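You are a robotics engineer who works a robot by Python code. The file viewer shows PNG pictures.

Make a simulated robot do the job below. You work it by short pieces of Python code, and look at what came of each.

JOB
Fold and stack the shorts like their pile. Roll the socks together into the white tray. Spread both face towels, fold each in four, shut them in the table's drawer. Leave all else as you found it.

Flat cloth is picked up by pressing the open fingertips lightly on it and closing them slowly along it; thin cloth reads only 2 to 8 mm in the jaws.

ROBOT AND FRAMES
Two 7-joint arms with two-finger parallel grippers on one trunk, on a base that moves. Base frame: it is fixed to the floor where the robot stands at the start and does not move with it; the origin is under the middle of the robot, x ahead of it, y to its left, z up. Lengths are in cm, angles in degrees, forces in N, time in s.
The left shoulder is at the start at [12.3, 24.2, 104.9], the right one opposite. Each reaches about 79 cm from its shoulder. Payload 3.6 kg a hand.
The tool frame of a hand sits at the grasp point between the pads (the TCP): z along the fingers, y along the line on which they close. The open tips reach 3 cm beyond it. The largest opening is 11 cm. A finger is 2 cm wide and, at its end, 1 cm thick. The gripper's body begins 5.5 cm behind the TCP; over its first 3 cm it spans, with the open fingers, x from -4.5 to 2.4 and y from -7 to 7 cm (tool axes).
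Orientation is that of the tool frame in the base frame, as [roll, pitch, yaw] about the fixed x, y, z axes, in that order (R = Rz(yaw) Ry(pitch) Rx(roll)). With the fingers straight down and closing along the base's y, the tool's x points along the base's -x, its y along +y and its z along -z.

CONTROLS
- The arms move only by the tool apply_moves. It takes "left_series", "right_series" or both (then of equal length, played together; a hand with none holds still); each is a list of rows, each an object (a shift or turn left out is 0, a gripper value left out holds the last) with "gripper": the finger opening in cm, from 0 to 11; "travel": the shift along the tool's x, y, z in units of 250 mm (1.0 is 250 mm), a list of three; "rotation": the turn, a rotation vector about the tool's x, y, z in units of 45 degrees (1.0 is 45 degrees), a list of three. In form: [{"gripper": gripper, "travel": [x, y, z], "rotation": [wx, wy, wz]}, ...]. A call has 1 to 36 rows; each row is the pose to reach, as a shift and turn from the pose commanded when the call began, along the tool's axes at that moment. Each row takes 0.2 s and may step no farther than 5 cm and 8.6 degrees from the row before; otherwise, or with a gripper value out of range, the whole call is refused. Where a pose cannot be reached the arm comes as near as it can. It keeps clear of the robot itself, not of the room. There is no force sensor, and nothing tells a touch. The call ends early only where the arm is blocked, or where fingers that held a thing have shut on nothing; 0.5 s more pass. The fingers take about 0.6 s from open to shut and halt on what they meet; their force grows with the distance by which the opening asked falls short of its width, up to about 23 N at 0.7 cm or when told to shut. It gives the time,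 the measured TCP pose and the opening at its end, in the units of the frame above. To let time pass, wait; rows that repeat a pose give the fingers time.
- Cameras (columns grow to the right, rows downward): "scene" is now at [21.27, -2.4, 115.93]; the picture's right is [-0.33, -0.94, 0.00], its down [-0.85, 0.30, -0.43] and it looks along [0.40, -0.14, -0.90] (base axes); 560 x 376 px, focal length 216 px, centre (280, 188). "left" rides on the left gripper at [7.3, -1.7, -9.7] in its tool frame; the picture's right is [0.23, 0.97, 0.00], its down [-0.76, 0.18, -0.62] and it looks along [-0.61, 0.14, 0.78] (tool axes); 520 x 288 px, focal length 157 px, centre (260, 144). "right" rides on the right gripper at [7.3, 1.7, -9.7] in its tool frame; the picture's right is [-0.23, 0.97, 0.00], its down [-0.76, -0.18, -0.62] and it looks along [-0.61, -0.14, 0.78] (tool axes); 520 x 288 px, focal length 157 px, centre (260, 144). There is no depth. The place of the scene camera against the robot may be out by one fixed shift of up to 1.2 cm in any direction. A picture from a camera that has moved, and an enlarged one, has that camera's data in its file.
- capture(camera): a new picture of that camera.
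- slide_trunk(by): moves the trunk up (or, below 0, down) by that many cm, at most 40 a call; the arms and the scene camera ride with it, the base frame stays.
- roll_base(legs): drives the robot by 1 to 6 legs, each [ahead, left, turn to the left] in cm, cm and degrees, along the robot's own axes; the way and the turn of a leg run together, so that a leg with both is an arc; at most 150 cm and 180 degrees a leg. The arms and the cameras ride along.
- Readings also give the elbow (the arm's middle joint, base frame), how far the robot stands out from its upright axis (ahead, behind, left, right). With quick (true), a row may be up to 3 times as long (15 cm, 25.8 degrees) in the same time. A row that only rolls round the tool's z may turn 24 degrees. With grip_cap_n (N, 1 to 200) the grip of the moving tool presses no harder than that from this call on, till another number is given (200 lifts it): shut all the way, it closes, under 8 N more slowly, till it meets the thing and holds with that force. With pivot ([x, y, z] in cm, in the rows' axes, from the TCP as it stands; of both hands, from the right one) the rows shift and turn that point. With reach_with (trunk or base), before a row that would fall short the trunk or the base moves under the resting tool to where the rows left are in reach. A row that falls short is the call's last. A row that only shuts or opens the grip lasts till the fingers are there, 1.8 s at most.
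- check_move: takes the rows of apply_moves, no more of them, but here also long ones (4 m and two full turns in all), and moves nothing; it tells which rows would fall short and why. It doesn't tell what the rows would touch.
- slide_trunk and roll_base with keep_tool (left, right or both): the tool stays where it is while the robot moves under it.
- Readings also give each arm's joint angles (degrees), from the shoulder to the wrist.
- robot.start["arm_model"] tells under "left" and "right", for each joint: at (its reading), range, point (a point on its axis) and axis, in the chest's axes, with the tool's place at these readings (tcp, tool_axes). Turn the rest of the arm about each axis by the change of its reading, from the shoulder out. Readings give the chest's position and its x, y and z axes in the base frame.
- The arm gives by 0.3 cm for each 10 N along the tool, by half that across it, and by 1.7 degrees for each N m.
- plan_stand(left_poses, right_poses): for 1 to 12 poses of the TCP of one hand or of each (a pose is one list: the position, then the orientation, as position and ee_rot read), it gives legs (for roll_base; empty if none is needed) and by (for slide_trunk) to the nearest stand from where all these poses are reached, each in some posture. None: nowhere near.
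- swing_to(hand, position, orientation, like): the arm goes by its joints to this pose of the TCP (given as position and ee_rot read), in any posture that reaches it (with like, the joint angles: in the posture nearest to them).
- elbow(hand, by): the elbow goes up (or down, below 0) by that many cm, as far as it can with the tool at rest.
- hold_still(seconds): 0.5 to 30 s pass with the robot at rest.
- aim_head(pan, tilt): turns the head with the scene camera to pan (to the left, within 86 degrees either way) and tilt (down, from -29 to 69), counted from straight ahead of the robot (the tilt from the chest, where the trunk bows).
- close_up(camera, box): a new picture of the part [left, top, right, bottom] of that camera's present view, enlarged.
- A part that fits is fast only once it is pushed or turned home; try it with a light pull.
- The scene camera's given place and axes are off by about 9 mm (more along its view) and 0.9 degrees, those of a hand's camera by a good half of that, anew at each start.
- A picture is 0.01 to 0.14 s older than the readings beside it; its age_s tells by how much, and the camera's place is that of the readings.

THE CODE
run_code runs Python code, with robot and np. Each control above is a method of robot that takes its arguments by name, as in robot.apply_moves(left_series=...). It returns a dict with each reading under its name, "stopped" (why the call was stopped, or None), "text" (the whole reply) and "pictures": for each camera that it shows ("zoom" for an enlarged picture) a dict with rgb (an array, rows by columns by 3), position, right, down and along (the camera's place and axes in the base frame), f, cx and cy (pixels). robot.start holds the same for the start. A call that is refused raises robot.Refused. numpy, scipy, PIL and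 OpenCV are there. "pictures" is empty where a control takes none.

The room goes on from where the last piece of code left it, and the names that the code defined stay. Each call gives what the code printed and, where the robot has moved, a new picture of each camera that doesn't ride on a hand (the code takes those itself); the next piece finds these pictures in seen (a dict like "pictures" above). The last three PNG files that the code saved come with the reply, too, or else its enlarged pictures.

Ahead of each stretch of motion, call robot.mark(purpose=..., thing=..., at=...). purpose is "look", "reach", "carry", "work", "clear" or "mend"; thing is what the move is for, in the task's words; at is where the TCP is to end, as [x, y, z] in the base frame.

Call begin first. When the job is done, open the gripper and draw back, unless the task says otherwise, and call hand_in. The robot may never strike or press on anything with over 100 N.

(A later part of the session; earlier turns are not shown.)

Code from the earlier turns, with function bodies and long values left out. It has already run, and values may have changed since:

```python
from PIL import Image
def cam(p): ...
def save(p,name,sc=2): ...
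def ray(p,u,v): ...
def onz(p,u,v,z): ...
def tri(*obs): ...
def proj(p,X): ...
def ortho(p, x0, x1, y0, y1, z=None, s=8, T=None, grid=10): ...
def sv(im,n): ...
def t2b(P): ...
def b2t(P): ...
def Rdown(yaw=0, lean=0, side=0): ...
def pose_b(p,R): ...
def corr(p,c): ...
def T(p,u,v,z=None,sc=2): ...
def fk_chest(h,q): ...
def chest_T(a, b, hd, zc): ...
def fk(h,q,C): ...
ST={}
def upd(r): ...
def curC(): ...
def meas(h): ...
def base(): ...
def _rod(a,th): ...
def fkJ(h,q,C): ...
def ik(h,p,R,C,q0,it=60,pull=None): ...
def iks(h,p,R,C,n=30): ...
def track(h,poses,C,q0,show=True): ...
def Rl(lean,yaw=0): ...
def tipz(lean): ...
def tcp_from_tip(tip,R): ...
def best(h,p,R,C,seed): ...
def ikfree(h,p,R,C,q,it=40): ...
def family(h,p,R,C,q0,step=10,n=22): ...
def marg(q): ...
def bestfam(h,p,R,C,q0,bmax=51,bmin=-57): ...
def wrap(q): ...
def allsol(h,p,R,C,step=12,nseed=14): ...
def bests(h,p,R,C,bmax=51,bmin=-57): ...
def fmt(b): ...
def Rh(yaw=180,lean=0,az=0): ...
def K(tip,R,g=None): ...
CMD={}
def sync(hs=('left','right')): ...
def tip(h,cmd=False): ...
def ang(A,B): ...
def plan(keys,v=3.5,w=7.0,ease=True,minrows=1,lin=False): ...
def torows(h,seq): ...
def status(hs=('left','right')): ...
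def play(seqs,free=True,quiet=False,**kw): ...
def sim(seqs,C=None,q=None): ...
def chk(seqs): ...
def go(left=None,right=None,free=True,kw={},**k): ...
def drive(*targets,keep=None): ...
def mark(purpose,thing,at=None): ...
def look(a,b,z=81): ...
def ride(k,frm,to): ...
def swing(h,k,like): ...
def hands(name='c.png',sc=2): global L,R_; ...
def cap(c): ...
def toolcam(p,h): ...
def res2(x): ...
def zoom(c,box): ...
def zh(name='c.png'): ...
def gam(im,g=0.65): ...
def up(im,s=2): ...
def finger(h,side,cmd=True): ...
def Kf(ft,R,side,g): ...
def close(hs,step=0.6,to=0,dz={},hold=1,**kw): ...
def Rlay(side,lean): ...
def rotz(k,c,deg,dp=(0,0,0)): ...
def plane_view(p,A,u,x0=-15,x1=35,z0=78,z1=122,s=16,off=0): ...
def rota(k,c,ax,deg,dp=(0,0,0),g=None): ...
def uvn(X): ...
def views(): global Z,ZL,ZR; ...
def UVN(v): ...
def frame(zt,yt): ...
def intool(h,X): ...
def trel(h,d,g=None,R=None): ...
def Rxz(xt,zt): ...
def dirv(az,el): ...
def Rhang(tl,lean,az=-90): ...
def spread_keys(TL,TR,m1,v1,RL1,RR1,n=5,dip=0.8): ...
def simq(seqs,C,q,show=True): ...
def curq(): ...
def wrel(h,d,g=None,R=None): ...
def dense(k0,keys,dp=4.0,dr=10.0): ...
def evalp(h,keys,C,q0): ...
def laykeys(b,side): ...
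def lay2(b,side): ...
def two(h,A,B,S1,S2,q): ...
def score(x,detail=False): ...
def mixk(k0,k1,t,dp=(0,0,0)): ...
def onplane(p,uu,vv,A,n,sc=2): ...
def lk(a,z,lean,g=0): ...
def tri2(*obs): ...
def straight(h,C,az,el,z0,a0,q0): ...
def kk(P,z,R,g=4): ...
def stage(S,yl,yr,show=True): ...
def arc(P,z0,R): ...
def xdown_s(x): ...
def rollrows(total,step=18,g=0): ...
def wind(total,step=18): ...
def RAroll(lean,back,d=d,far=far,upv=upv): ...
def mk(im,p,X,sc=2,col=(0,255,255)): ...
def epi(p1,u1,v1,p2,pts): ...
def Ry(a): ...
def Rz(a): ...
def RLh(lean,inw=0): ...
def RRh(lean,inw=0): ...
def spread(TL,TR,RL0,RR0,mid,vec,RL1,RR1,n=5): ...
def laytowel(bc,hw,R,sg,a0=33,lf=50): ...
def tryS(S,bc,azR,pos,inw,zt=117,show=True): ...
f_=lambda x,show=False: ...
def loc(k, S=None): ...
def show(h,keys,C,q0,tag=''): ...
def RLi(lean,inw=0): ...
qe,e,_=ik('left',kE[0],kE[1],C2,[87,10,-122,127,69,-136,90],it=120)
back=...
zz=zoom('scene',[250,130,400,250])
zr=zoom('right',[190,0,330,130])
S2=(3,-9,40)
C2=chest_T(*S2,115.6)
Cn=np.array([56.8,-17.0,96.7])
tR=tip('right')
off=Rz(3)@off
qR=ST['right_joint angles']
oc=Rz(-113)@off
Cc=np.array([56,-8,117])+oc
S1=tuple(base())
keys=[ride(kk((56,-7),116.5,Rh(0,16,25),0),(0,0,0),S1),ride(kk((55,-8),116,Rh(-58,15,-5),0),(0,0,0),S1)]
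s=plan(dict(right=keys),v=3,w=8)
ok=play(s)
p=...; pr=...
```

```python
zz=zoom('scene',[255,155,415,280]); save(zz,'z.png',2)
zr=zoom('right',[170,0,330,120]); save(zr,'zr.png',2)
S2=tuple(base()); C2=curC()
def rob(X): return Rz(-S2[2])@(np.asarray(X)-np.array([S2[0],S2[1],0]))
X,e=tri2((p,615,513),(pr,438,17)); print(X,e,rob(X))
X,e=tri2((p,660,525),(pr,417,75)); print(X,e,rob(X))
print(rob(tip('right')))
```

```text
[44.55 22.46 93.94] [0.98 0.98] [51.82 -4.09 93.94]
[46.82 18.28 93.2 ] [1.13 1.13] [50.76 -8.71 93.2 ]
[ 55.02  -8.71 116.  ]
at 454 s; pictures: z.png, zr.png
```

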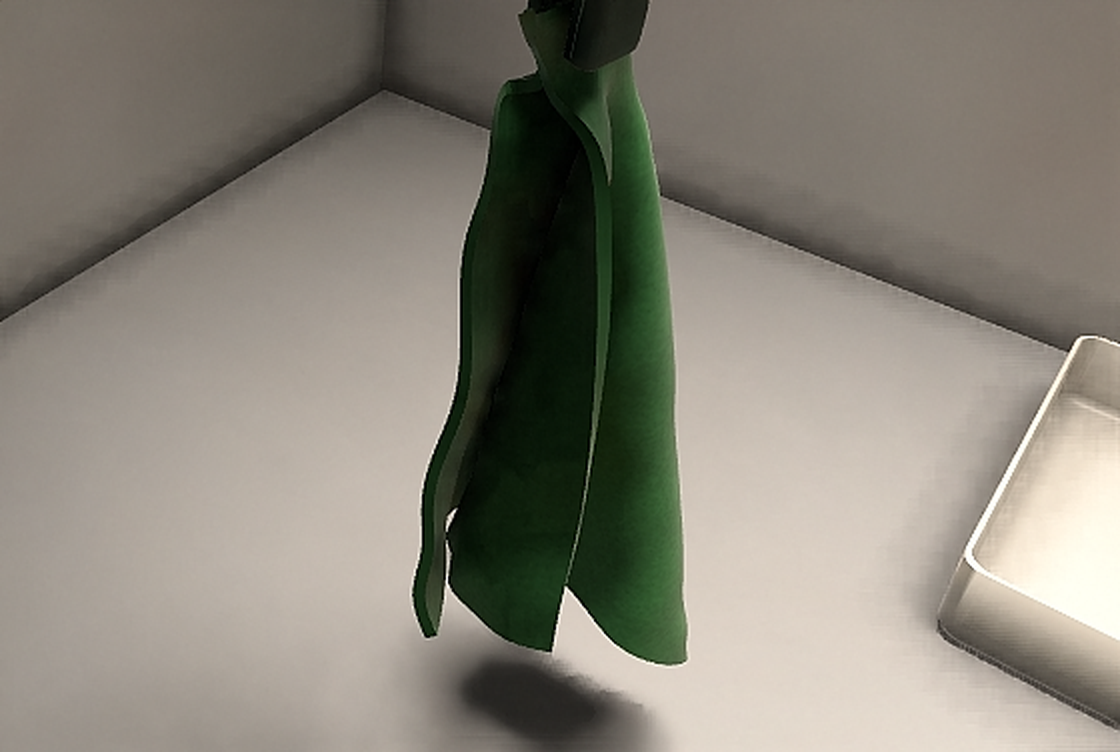

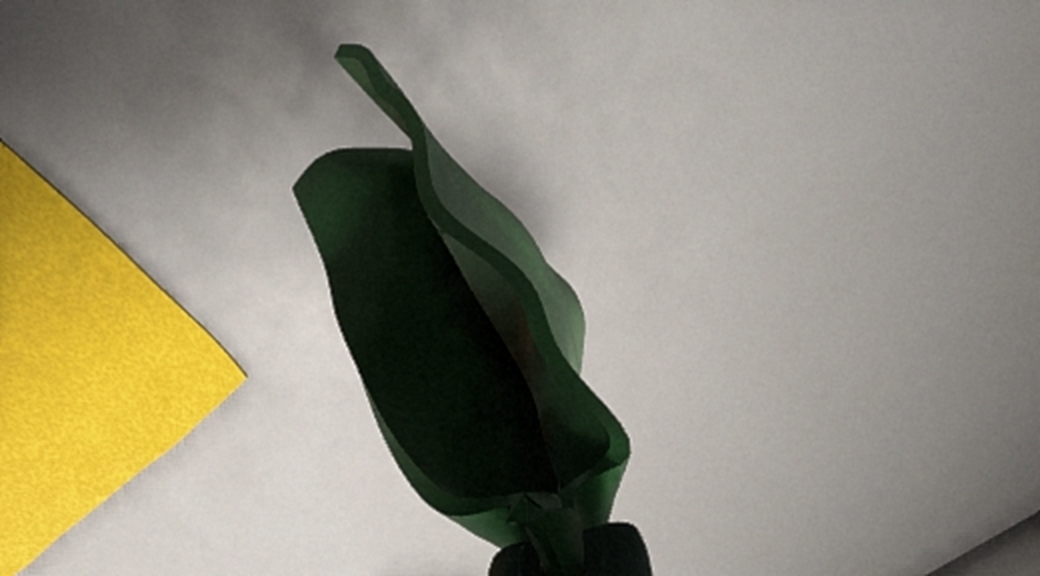

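```python
X,e=tri2((zz,430,637),(zr,338,50)); print(X,e,rob(X)); Cn=X
X2,e=tri2((zz,552,652),(zr,294,189)); print(X2,e,rob(X2))
up_=[(345+75*t,50+90*t) for t in np.linspace(0,1,30)]+[(420+20*t,140+85*t) for t in np.linspace(0,1,30)]+[(440+90*t,225+70*t) for t in np.linspace(0,1,30)]
for u,v in [(420,590),(428,490),(462,385)]:
    r=epi(zz,u,v,zr,up_); print('upper',r[0],rob(r[1]))
lo_=[(360+65*t,48+80*t) for t in np.linspace(0,1,30)]+[(425+155*t,128+180*t) for t in np.linspace(0,1,50)]
for u,v in [(442,600),(446,545)]:
    r=epi(zz,u,v,zr,lo_); print('lower',r[0],rob(r[1]))
az=-18
Rg=Rxz([0,0,-1],dirv(az+S2[2],0)); dv=dirv(az+S2[2],0)
kp=K(Cn+[0,0,1.3]-7*dv,Rg,5)
qq=show('left',[loc(kk((58,10),91.5,RLh(42))),loc(kk((64,10),105,RLh(22))),K(Cn+[0,0,1.3]+2.8*dv,Rg),kp],C2,qe)
```

```text
[44.34 21.11 93.87] [1.29 1.29] [50.77 -4.96 93.87]
[46.43 17.35 94.07] [1.2 1.2] [49.85 -9.16 94.07]
upper 0.01 [54.87 -6.59 91.3 ]
upper 0.01 [54.22 -6.28 97.5 ]
upper 0.0 [57.5  -7.84 99.7 ]
lower 0.02 [61.05 -8.96 83.4 ]
lower 0.0 [60.75 -8.7  87.4 ]
    left 0 err0.0 marg21 elb [  8.  42. 121.] b[42,42] [ 114.   25. -120.  112.   69.  -78.   36.]
    left 1 err0.0 marg29 elb [  9.  39. 127.] b[39,42] [ 126.   19. -112.   78.  122.  -84.   -8.]
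    left 2 err0.0 marg25 elb [ 10.  37. 100.] b[37,43] [  72.   15. -102.  111.   -2. -100.  127.]
    left 3 err0.0 marg17 elb [ 6. 36. 96.] b[36,37] [  63.   19. -104.  127.   -6. -116.  126.]
at 454 s; pictures: none, as the robot has not moved
```

```python
Cn=(np.array([44.55,22.46,93.94])+Cn)/2
az=-24
Rg=Rxz([0,0,-1],dirv(az+S2[2],0)); dv=dirv(az+S2[2],0)
qL=np.array(ST['left_joint angles'])
for name,kp in (('near',K(Cn+[0,0,1.3]-7*dv,Rg,5)),('far',loc(K((44,7,96),Rxz([0,0,-1],dirv(-28,0)),5)))):
    q1,e,_=ik('left',kp[0],kp[1],C2,qq,it=100); print(name,q1.round(0),e)
    for t in np.linspace(0,1,9):
        f=fk('left',qL+(q1-qL)*t,C2); tp=f[0]+3*f[1][:,2]; cam=f[0]+f[1]@np.array([7.3,-1.7,-9.7])
        print('  %.2f'%t,'tip',rob(tp).round(0),'cam',rob(cam).round(0),'elb',f[2][3].round(0))
```

```text
near [  69.   25. -109.  130.   -8. -106.  128.] 0.0036076712370081854
  0.00 tip [47. 16. 97.] cam [ 48.  18. 112.] elb [-12.  46. 113.]
  0.12 tip [44.  7. 97.] cam [ 47.  14. 110.] elb [ -9.  46. 112.]
  0.25 tip [ 41.   0. 100.] cam [ 47.  12. 108.] elb [ -7.  46. 110.]
  0.38 tip [ 39.  -4. 103.] cam [ 46.   9. 105.] elb [ -4.  46. 108.]
  0.50 tip [ 40.  -6. 106.] cam [ 44.   7. 101.] elb [ -2.  45. 107.]
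  0.62 tip [ 42.  -7. 106.] cam [42.  5. 97.] elb [ -0.  44. 105.]
  0.75 tip [ 45.  -6. 103.] cam [39.  4. 94.] elb [  2.  43. 103.]
  0.88 tip [46. -4. 99.] cam [36.  3. 90.] elb [  3.  41. 101.]
  1.00 tip [45. -2. 95.] cam [33.  2. 88.] elb [ 5. 39. 99.]
far [  79.   45. -120.  140.  -21.  -94.  132.] 6.987193031902816e-05
  0.00 tip [47. 16. 97.] cam [ 48.  18. 112.] elb [-12.  46. 113.]
  0.12 tip [44.  9. 97.] cam [ 47.  16. 109.] elb [-11.  46. 112.]
  0.25 tip [41.  4. 98.] cam [ 46.  14. 107.] elb [ -9.  46. 111.]
  0.38 tip [ 39.  -0. 101.] cam [ 45.  13. 104.] elb [ -8.  46. 110.]
  0.50 tip [ 39.  -2. 103.] cam [ 43.  12. 100.] elb [ -7.  46. 109.]
  0.62 tip [ 40.  -1. 104.] cam [40. 12. 97.] elb [ -6.  46. 108.]
  0.75 tip [ 42.   0. 102.] cam [38. 11. 94.] elb [ -5.  45. 107.]
  0.88 tip [ 44.   3. 100.] cam [35. 11. 91.] elb [ -4.  45. 106.]
  1.00 tip [44.  7. 96.] cam [32. 11. 89.] elb [ -4.  44. 105.]
at 454 s; pictures: none, as the robot has not moved
```

```python
kp=K(Cn+[0,0,1.3]-7*dv,Rg,5)
q1,e,_=ik('left',kp[0],kp[1],C2,[65,25,-100,130,-12,-103,125],it=100); print(q1.round(0))
mark('reach','green face towel',K(Cn+[0,0,1.3]+2.8*dv,Rg)[0])
swing('left',kp,q1)
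pl=cap('left'); save(pl,'l.png',2)
zz=zoom('scene',[215,165,415,320]); save(zz,'z.png',2)
```

```text
[  65.   26. -104.  130.  -12. -102.  122.]
code216:4: UserWarning: Gimbal lock detected. Setting third angle to zero since it is not possible to uniquely determine all angles.
  swing('left',kp,q1)
None
  left tip [37.74 19.65 95.23] d [-0.02 -0.05  0.03] dR0.0 w 5.0 elb [ 2. 38. 96.] q [59, 27, -99, 130, -15, -97, 116]
at 457 s; pictures: scene, l.png, z.png
```

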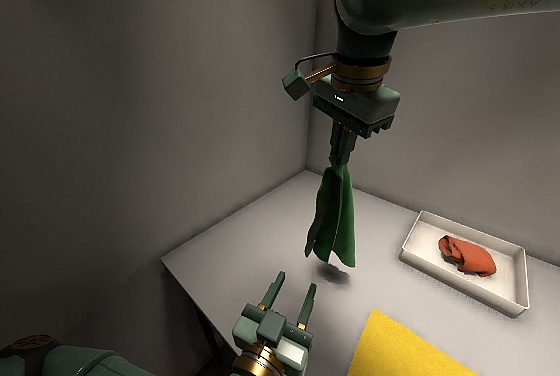

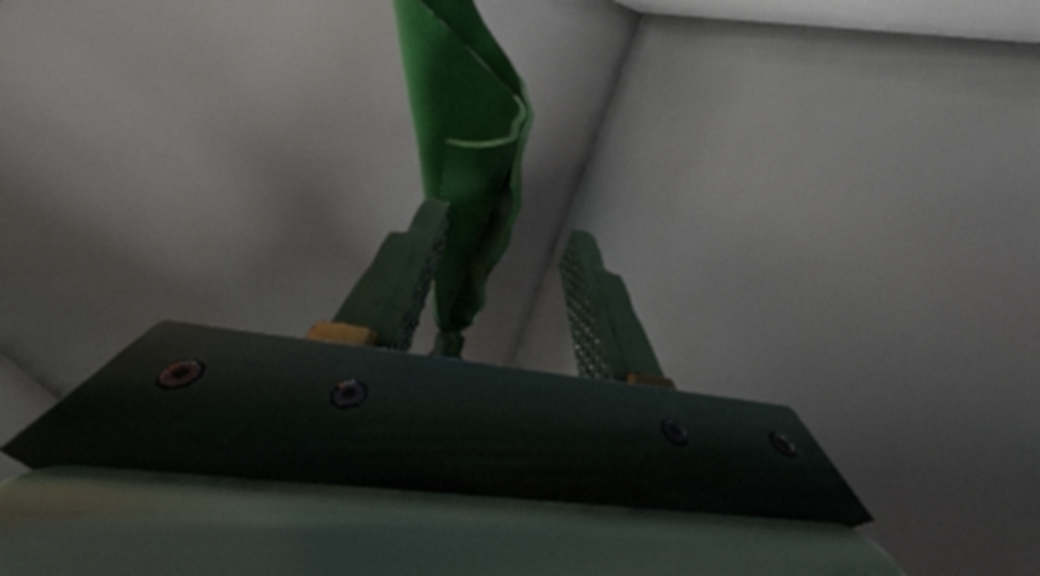

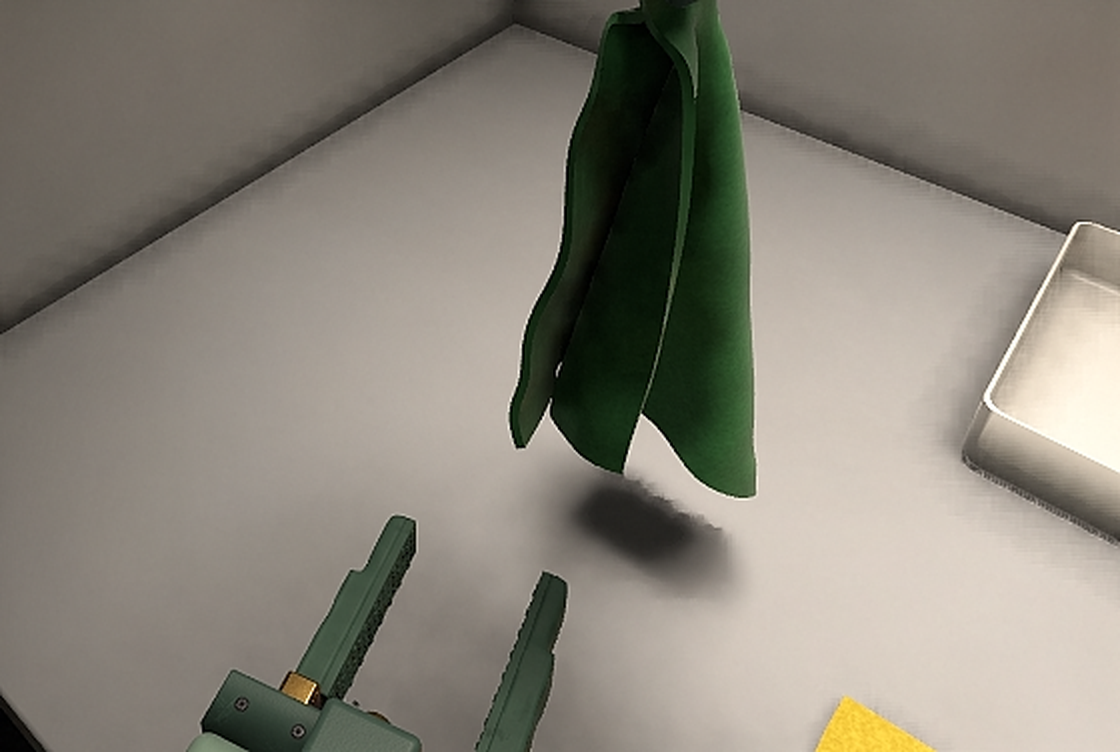

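```python
zl=zoom('left',[170,10,320,160]); 
im=np.asarray(zl['rgb']).astype(float); im=(255*(im/255)**0.6).astype(np.uint8)
Image.fromarray(im).resize((im.shape[1]*2,im.shape[0]*2),Image.LANCZOS).save('zl.png')
print(im.shape)
# epipolar line of the two corners
from PIL import ImageDraw
I=Image.open('zl.png'); D=ImageDraw.Draw(I)
for (u,v),col in (((519,447),'red'),((624,473),'yellow')):
    o,d=ray(zz,u/2,v/2)
    for t in np.arange(38,54,1.0):
        Xb=o+t*d/np.linalg.norm(d); uv=proj(zl,Xb)*2
        D.ellipse([uv[0]-1.5,uv[1]-1.5,uv[0]+1.5,uv[1]+1.5],fill=col)
I.save('zl.png')
```

```text
(288, 520, 3)
at 457 s; pictures: zl.png
```

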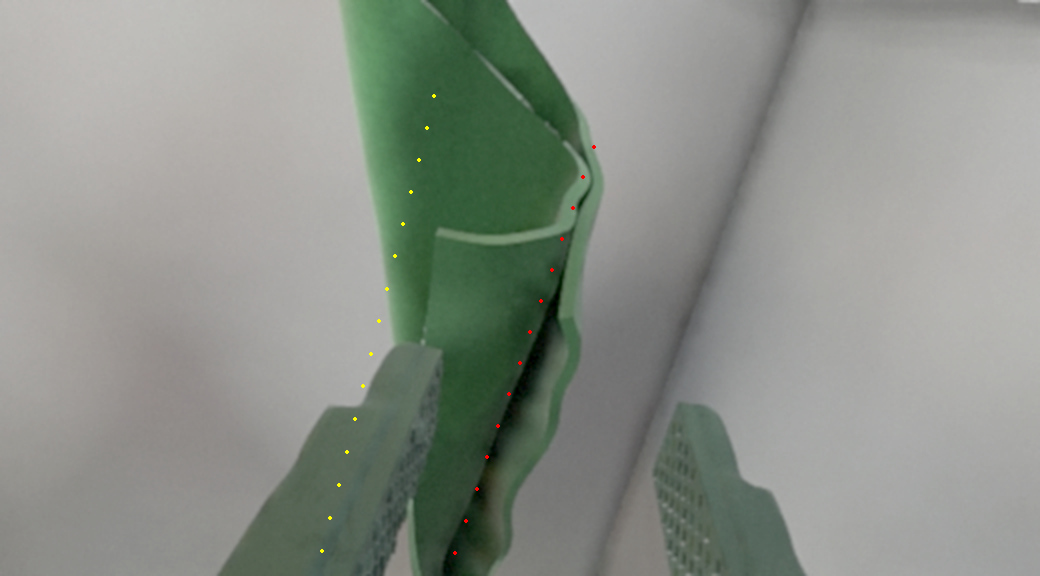

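```python
def inL(X,h='left'):
    p_,R_=meas(h)[:2]; return R_.T@(np.asarray(X)-p_)
for a_,b_ in (((519,447),(566,320)),((624,473),(439,230))):
    X,e=tri2((zz,*a_),(zl,*b_)); print(X,e,inL(X))
    # closest point on the hand camera's ray
    o,d=ray(zl,b_[0]/2,b_[1]/2); d=d/np.linalg.norm(d); Xb=t2b(X); Y=b2t(o+d*((Xb-o)@d)); print('  on hand ray',Y,inL(Y))
# fingertips as the scene camera sees them, for its offset
for s_ in (1,-1):
    p_,R_=meas('left')[:2]; Xt=p_+R_@np.array([-1,s_*3.0,3]); print(proj(zz,t2b(Xt))*2)
```

```text
[43.7  21.48 95.35] [0.45 0.45] [-0.12 -0.03  9.23]
  on hand ray [43.52 21.89 95.4 ] [-0.17  0.41  9.18]
[46.6  17.91 94.11] [0.51 0.51] [ 1.12 -4.31 10.93]
  on hand ray [46.49 18.4  94.19] [ 1.04 -3.8  10.98]
[384.67 520.  ]
[531.01 578.13]
at 457 s; pictures: none, as the robot has not moved
```

```python
k=trel('left',(-1.1,0.55,9.1),4.0)
s=plan(dict(left=[k]),v=2.2); 
play(s,free=False)
pl=cap('left'); 
zl=zoom('left',[170,30,350,180]); save(zl,'zl.png',2)
zz=zoom('scene',[235,185,395,310]); save(zz,'z.png',2)
```

```text
rows 6 t 459.1
  left tip [46.25 22.93 96.31] d [-0.    0.01 -0.02] dR0.4 w 4.01 elb [ 7. 38. 99.] q [68, 22, -95, 116, -10, -86, 116]
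at 459 s; pictures: scene, zl.png, z.png
```

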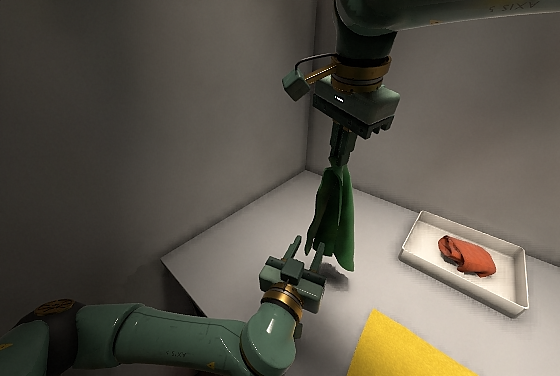

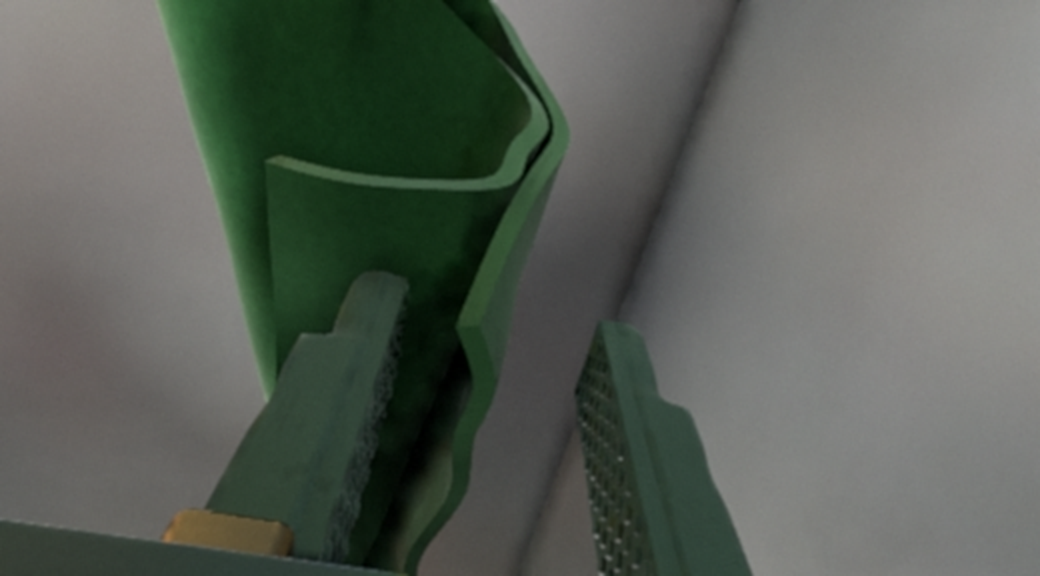

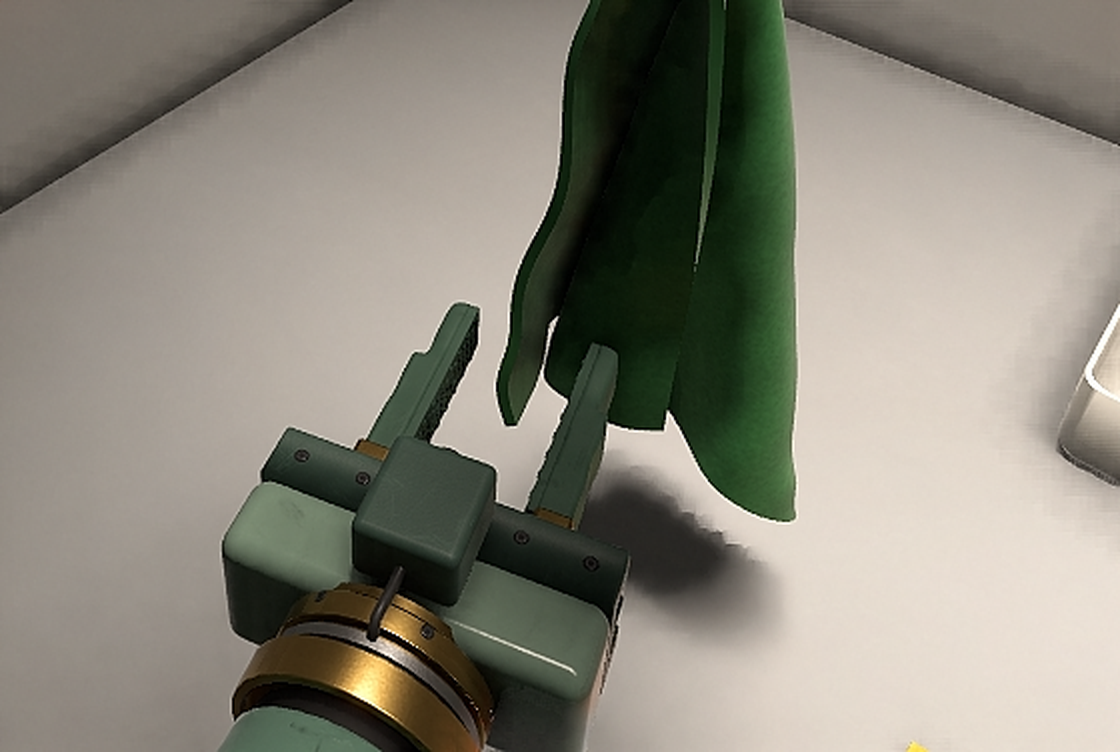

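```python
close(['left'],step=1.4,hold=1)
sync()
TL=tip('left'); TR=tip('right'); print(rob(TL),rob(TR),np.linalg.norm(TL-TR))
zz=zoom('scene',[215,120,415,310]); save(zz,'z.png',2)
S2=tuple(base()); H=S2[2]
def L3(v): return Rz(H)@np.array(v,float)+np.array([S2[0],S2[1],0])
RL1=Rz(H)@RLh(22,8); RR1=Rz(H)@Rh(55,12,55)
ks=spread(TL,TR,CMD['left'][1],CMD['right'][1],L3((63,0,106)),Rz(H)@np.array([0,-20,0.]),RL1,RR1)
s=plan(ks,v=3,w=8); sim(s); chk(s); print(len(s['left']))
```

```text
rows 4 t 462.9
  left tip [46.29 22.95 96.31] d [ 0.03  0.05 -0.02] dR0.2 w 0.31 elb [ 7. 38. 99.] q [68, 22, -94, 115, -10, -85, 116]
[53.45 -4.86 96.31] [ 55.01  -8.74 116.  ] 20.131009451432703
   left 0 [43. 23. 97.] [ 70.  23. -95. 117.  -8. -84. 114.] err0.0 elb [  6.  39. 100.]
   left 2 [42. 25. 98.] [ 79.  30. -97. 121.   4. -75. 104.] err0.0 elb [  5.  42. 105.]
   left 5 [ 42.  30. 100.] [  99.   37. -104.  122.   28.  -59.   82.] err0.0 elb [  2.  45. 114.]
   left 7 [ 41.  32. 102.] [ 115.   38. -113.  118.   47.  -47.   63.] err0.0 elb [  2.  45. 120.]
   left 10 [ 42.  36. 105.] [ 135.   29. -129.  106.   89.  -35.   20.] err0.0 elb [  3.  41. 130.]
   left 12 [ 42.  38. 107.] [ 137.   25. -128.   96.  117.  -47.   -7.] err0.0 elb [  4.  40. 131.]
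   left 15 [ 43.  40. 109.] [ 136.   20. -125.   83.  132.  -66.  -21.] err0.0 elb [  7.  38. 131.]
   left max elbow b 45 min 38, minz 100 maxerr 0.0 minmarg 17
   right 0 [ 50.  21. 119.] [ 146.   16. -117.   81.  150.  -96.  139.] err0.0 elb [ 46. -11. 136.]
   right 2 [ 51.  21. 118.] [ 142.   19. -113.   81.  146.  -97.  125.] err0.0 elb [ 48. -12. 134.]
   right 5 [ 53.  21. 116.] [ 134.   23. -106.   80.  141.  -98.  101.] err0.0 elb [ 50. -12. 131.]
   right 7 [ 54.  22. 115.] [ 129.   24. -102.   78.  139.  -99.   85.] err0.0 elb [ 51. -12. 129.]
   right 10 [ 56.  23. 113.] [ 122.   23.  -96.   73.  137. -102.   59.] err0.0 elb [ 52. -10. 126.]
   right 12 [ 56.  23. 111.] [ 118.   21.  -92.   68.  136. -105.   42.] err0.0 elb [ 53.  -9. 124.]
   right 15 [ 57.  25. 109.] [ 113.   18.  -89.   61.  135. -108.   23.] err0.0 elb [ 52.  -7. 122.]
   right max elbow b -7 min -12, minz 122 maxerr 0.0 minmarg 14
every row is in reach
16
at 463 s; pictures: scene, z.png
```

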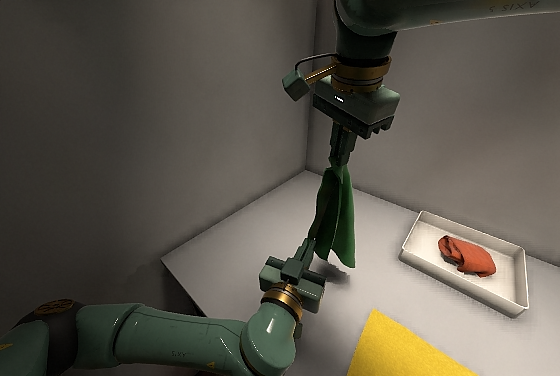

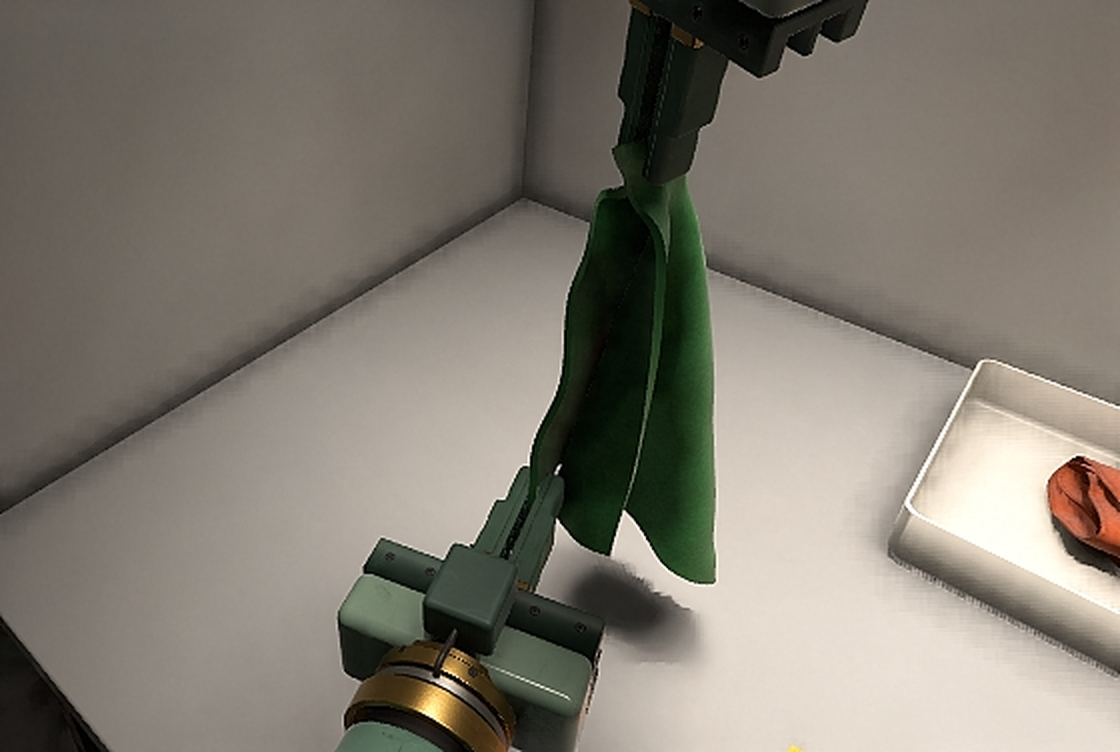

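```python
ks=spread(TL,TR,CMD['left'][1],CMD['right'][1],L3((63,0,106.5)),Rz(H)@np.array([0,-20.3,0.]),RL1,RR1)
s=plan(ks,v=2.6,w=7)
mark('work','green face towel',L3((63,0,109)))
play(s)
p=cap('scene'); save(p,'s.png',2)
hands('h.png')
```

```text
rows 18 t 467.3
  left tip [ 43.59  40.43 106.5 ] d [ 0.05 -0.1  -0.  ] dR0.3 w 0.31 elb [  7.  39. 130.] q [134, 22, -120, 83, 129, -70, -18]
  right tip [ 56.99  25.28 106.44] d [ 0.03 -0.02 -0.05] dR0.2 w 0.48 elb [ 52.  -7. 122.] q [113, 18, -88, 61, 135, -109, 24]
at 468 s; pictures: scene, s.png, h.png
```

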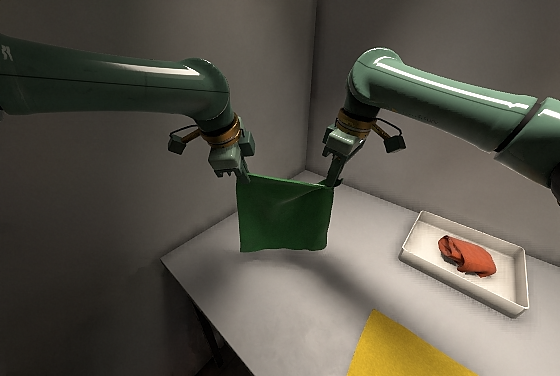

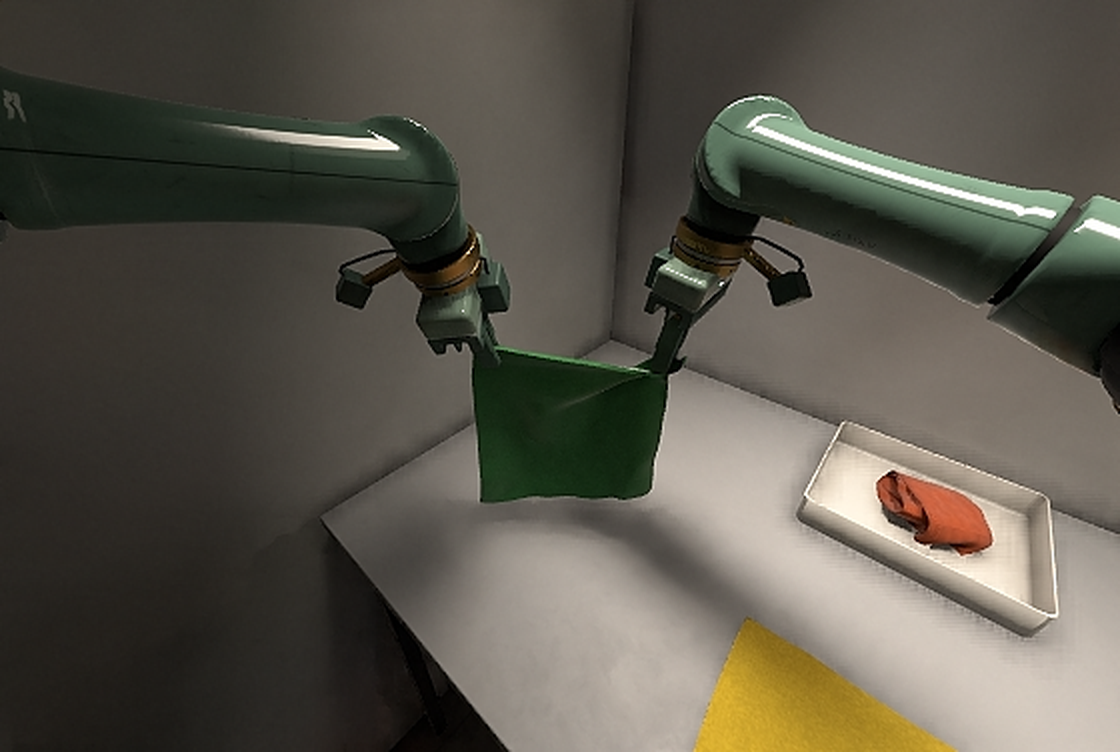

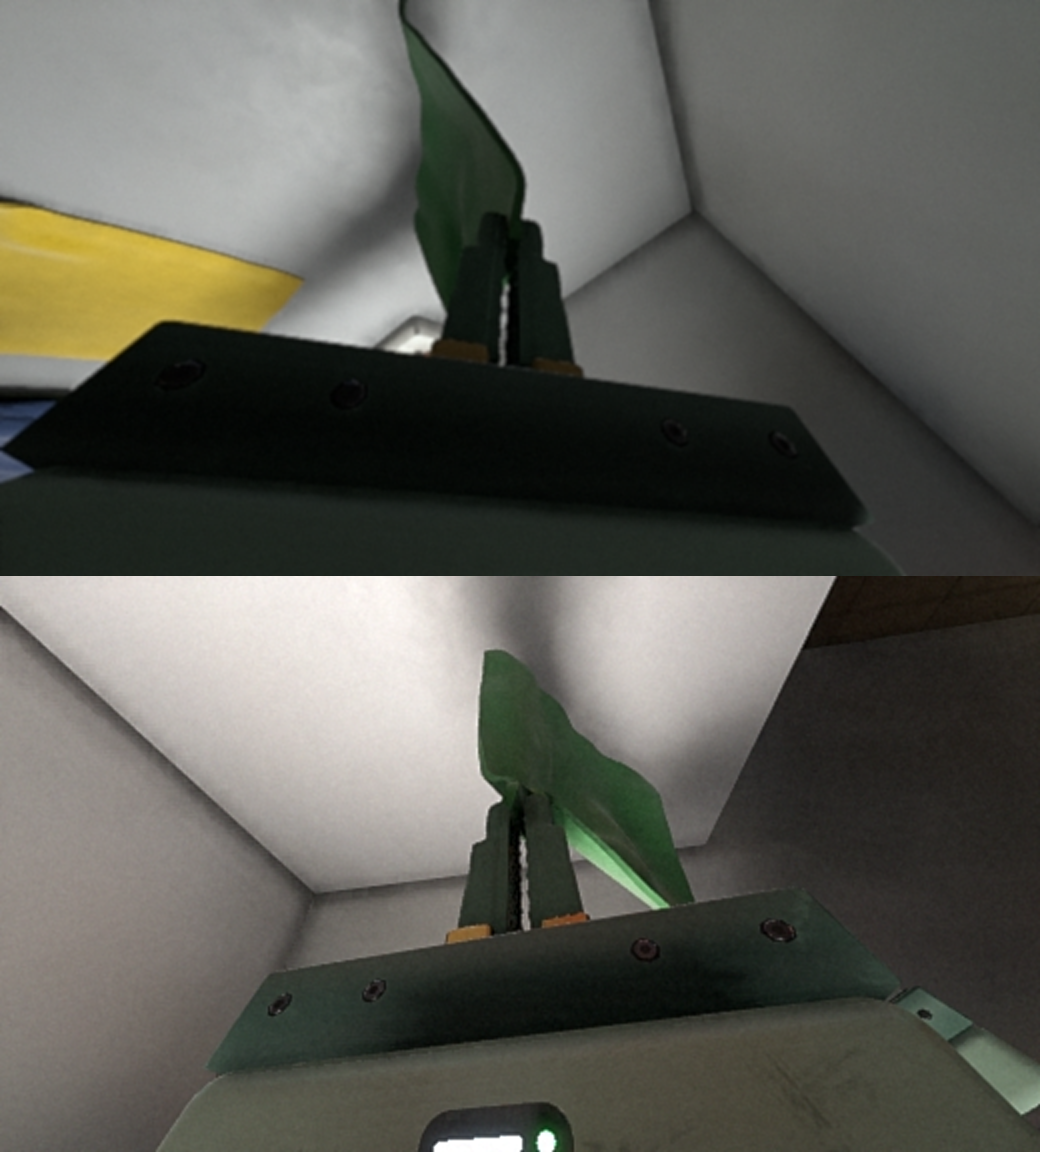

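```python
zz=zoom('scene',[215,160,365,262]); 
im=np.asarray(zz['rgb']).astype(float); im=(255*(im/255)**0.7).astype(np.uint8)
Image.fromarray(im).resize((im.shape[1]*2,im.shape[0]*2),Image.LANCZOS).save('z.png')
RH=Rz(H)
kl=[K(L3((64.5,9.8,102)),RH@RLh(30,6),0),K(L3((58,9.8,92)),RH@RLh(42,4),0),K(L3((49,9.8,82.3)),RH@RLh(54,2),0)]
kr=[K(L3((64.5,-9.9,102)),RH@Rh(55,15,55),0),K(L3((58,-9.9,91.6)),RH@Rh(50,20,50),0),K(L3((49,-9.9,81.4)),RH@Rh(45,24,45),0)]
s=plan(dict(left=kl,right=kr),v=2.6,w=7); sim(s); chk(s)
for x,y in ((45,12.5),(45,-12.5),(70,12.5),(70,-12.5)): print(L3((x,y,0)).round(1))
```

```text
left 0 [ 43.  40. 108.] [ 133.   22. -121.   83.  126.  -67.  -17.] err0.0 elb [  7.  39. 130.]
   left 2 [ 44.  40. 104.] [ 132.   20. -127.   90.  109.  -56.   -8.] err0.0 elb [  8.  39. 129.]
   left 4 [ 42.  39. 100.] [ 132.   19. -133.  100.   89.  -50.   10.] err0.0 elb [  8.  39. 129.]
   left 6 [39. 37. 96.] [ 130.   19. -136.  111.   68.  -54.   35.] err0.0 elb [  9.  39. 128.]
   left 8 [37. 34. 92.] [ 124.   18. -137.  118.   55.  -67.   53.] err0.0 elb [ 10.  40. 125.]
   left 10 [34. 32. 88.] [ 116.   16. -139.  122.   49.  -81.   68.] err0.0 elb [ 11.  40. 121.]
   left 13 [31. 29. 84.] [ 106.   13. -141.  125.   46. -100.   82.] err0.0 elb [ 13.  39. 116.]
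   left max elbow b 40 min 39, minz 116 maxerr 0.0 minmarg 6
   right 0 [ 57.  25. 108.] [ 112.   18.  -88.   60.  133. -107.   22.] err0.0 elb [ 52.  -7. 121.]
   right 2 [ 58.  26. 104.] [107.  20. -87.  63. 126. -99.  19.] err0.0 elb [ 53.  -7. 119.]
   right 4 [ 56.  24. 100.] [102.  25. -88.  75. 119. -91.  24.] err0.0 elb [ 54. -10. 116.]
   right 6 [54. 22. 96.] [ 99.  31. -90.  89. 110. -83.  30.] err0.0 elb [ 55. -13. 114.]
   right 8 [52. 20. 92.] [ 94.  35. -92.  98. 101. -77.  37.] err0.0 elb [ 56. -16. 112.]
   right 10 [49. 18. 88.] [ 90.  38. -94. 106.  90. -72.  44.] err0.0 elb [ 56. -17. 110.]
   right 13 [46. 15. 84.] [ 84.  41. -96. 113.  77. -69.  53.] err0.0 elb [ 56. -19. 108.]
   right max elbow b -7 min -19, minz 108 maxerr 0.0 minmarg 31
every row is in reach
[28.5 30.4  0. ]
[45.  11.6  0. ]
[47.2 46.9  0. ]
[63.8 28.2  0. ]
at 470 s; pictures: scene, z.png
```

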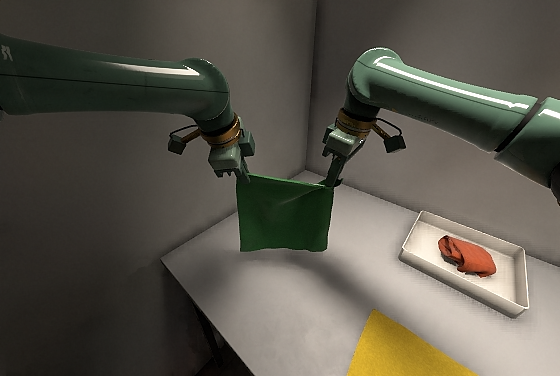

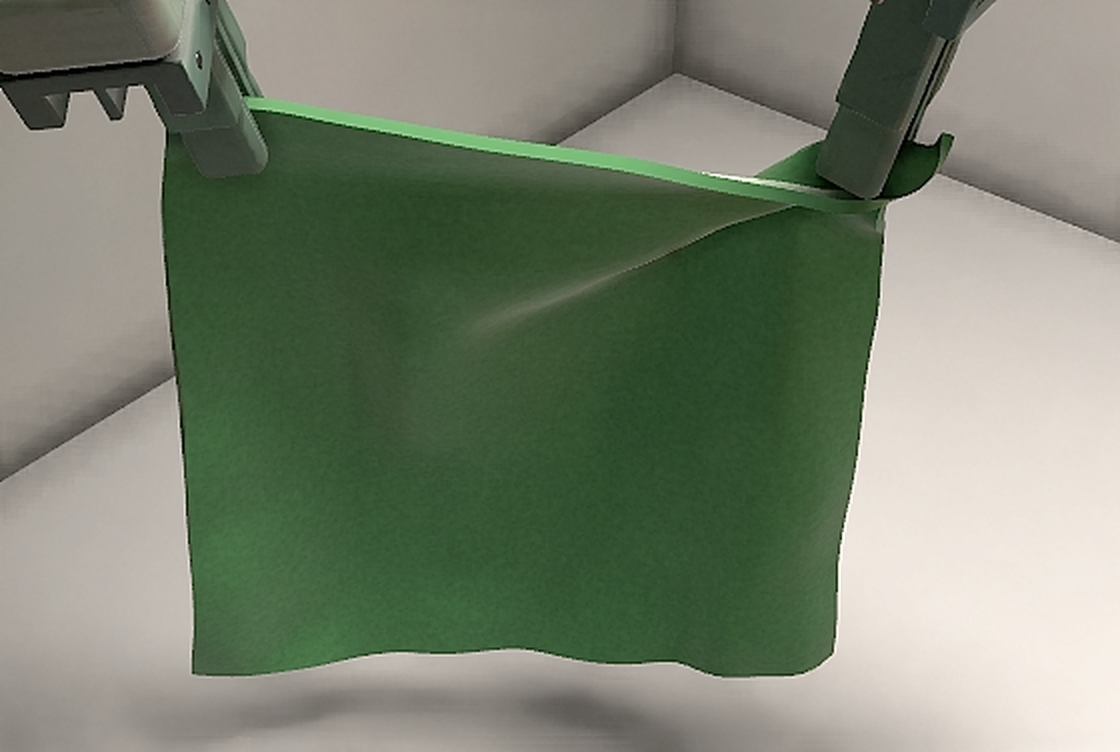

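```python
kl=[K(L3((69.5,9.9,106)),RH@RLh(28,6),0),K(L3((70.3,9.9,102.8)),RH@RLh(32,6),0),K(L3((61,9.9,93)),RH@RLh(43,4),0),K(L3((50.5,9.9,82.3)),RH@RLh(54,2),0)]
kr=[K(L3((69.5,-9.9,106)),RH@Rh(48,16,48),0),K(L3((70.3,-9.9,102.8)),RH@Rh(46,18,46),0),K(L3((61,-9.9,92.6)),RH@Rh(45,21,45),0),K(L3((50.5,-9.9,81.5)),RH@Rh(45,24,45),0)]
s=plan(dict(left=kl,right=kr),v=[2.2,2.0,2.6,2.4],w=7); sim(s); r=chk(s)
```

```text
left 0 [ 43.  41. 109.] [ 132.   21. -120.   79.  129.  -70.  -20.] err0.0 elb [  7.  39. 130.]
   left 2 [ 47.  44. 109.] [ 128.   16. -120.   68.  127.  -69.  -24.] err0.0 elb [ 10.  38. 128.]
   left 5 [ 48.  44. 104.] [ 126.   16. -125.   75.  111.  -55.  -18.] err0.0 elb [ 10.  38. 127.]
   left 8 [43. 40. 98.] [ 130.   17. -136.   97.   81.  -46.   16.] err0.0 elb [  9.  38. 128.]
   left 11 [39. 36. 93.] [ 125.   18. -138.  113.   57.  -61.   47.] err0.0 elb [ 10.  39. 126.]
   left 14 [35. 33. 88.] [ 115.   16. -139.  120.   47.  -80.   67.] err0.0 elb [ 12.  40. 121.]
   left 17 [32. 31. 84.] [ 107.   13. -141.  122.   45.  -96.   79.] err0.0 elb [ 13.  39. 116.]
   left max elbow b 40 min 38, minz 116 maxerr 0.0 minmarg 6
   right 0 [ 58.  26. 109.] [ 113.   16.  -87.   56.  134. -109.   22.] err0.0 elb [ 52.  -6. 122.]
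   right 2 [ 61.  28. 109.] [ 111.    7.  -86.   35.  131. -107.   13.] err0.0 elb [ 49.  -2. 121.]
   right 5 [ 62.  29. 104.] [107.  10. -87.  41. 125. -95.  14.] err0.0 elb [ 50.  -3. 119.]
   right 8 [58. 26. 99.] [103.  24. -91.  72. 115. -83.  26.] err0.0 elb [ 54. -10. 116.]
   right 11 [54. 22. 93.] [ 98.  33. -95.  92. 103. -74.  37.] err0.0 elb [ 56. -14. 114.]
   right 14 [50. 18. 88.] [ 93.  37. -98. 104.  90. -68.  45.] err0.0 elb [ 56. -17. 111.]
   right 17 [47. 16. 84.] [  88.   40. -100.  110.   79.  -65.   51.] err0.0 elb [ 56. -18. 109.]
   right max elbow b -1 min -18, minz 109 maxerr 0.0 minmarg 29
every row is in reach
at 470 s; pictures: scene
```

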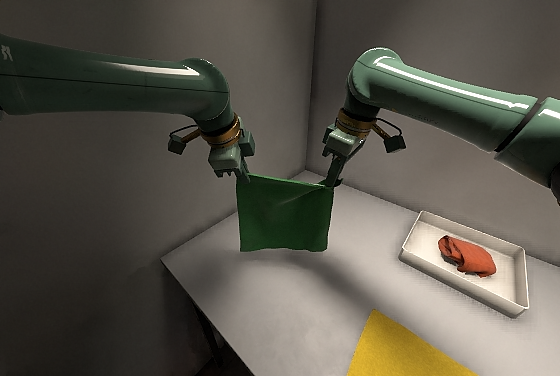

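```python
mark('work','green face towel',L3((49,0,84)))
play(s)
p=cap('scene'); save(p,'s.png',2)
hands('h.png')
```

```text
rows 18 t 473.7
  left tip [34.14 32.15 82.36] d [-0.17  0.09  0.08] dR0.6 w 0.31 elb [  8.  42. 110.] q [94, 26, -126, 123, 41, -101, 63]
  right tip [47.28 17.23 81.52] d [-0.11  0.    0.02] dR0.4 w 0.48 elb [ 56. -18. 109.] q [88, 40, -100, 110, 79, -65, 51]
at 474 s; pictures: scene, s.png, h.png
```

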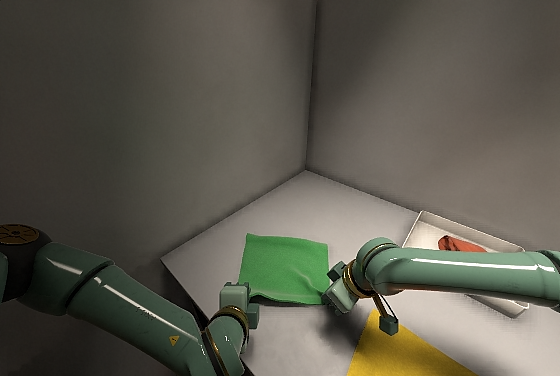

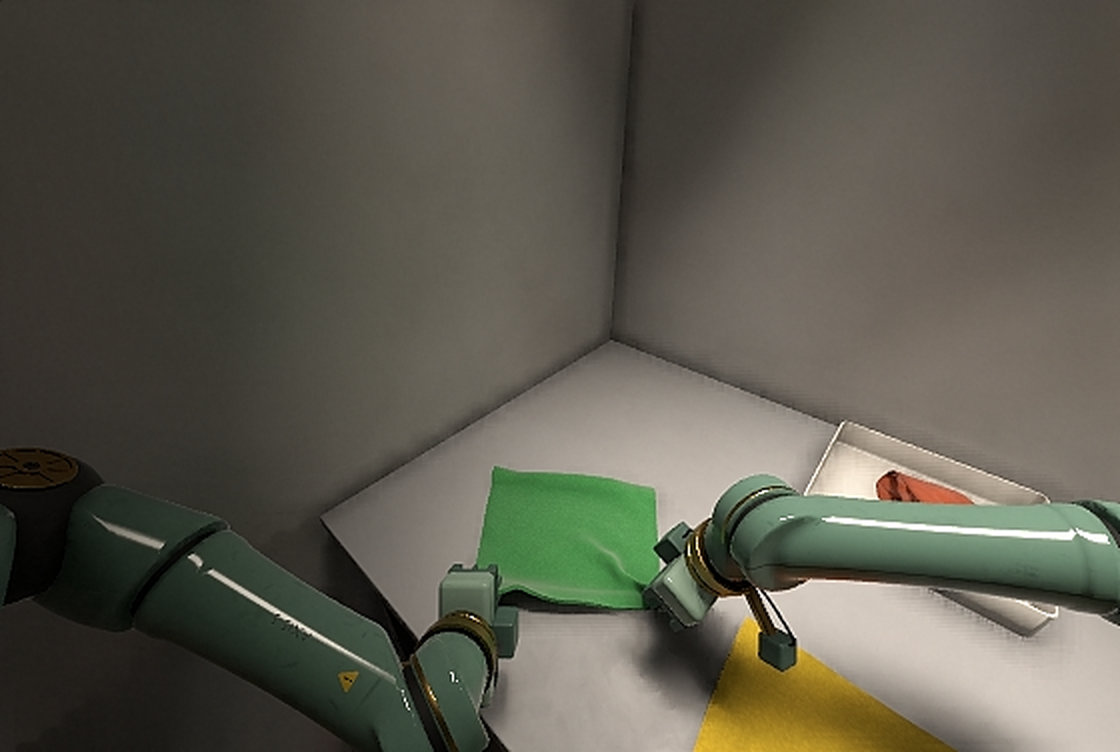

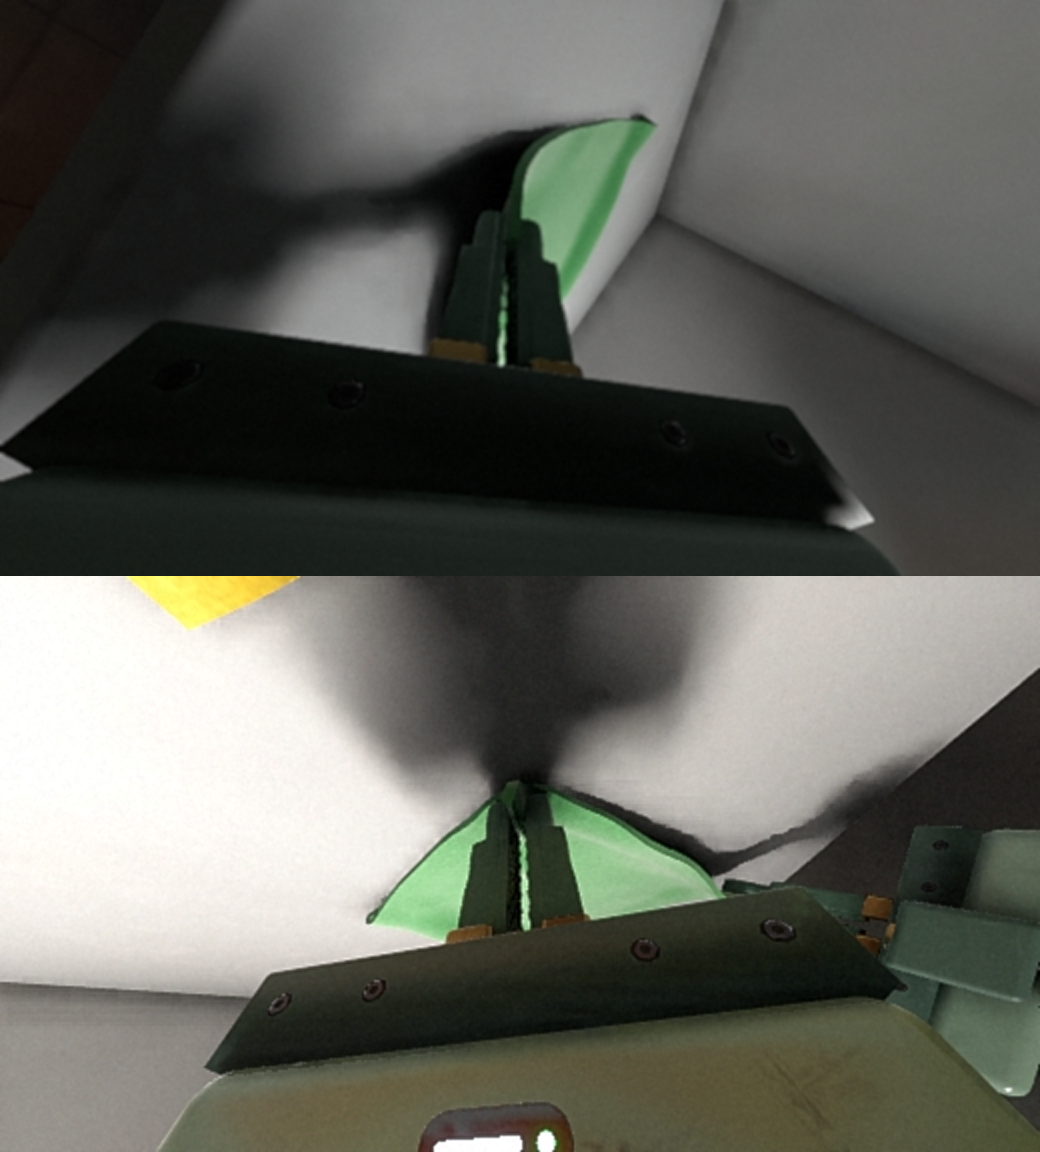

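```python
zz=zoom('scene',[225,222,345,312]); save(zz,'z.png',2)
zl=zoom('left',[240,40,360,150]); save(zl,'zl.png',2)
zr=zoom('right',[165,125,255,195]); save(zr,'zr.png',2)
p=cap('scene')
for u,v in ((494,467),(655,488)): print(rob(T(p,u,v,z=80.5)))
```

```text
[72.04 12.06 80.5 ]
[ 67.66 -13.8   80.5 ]
at 474 s; pictures: z.png, zl.png, zr.png
```

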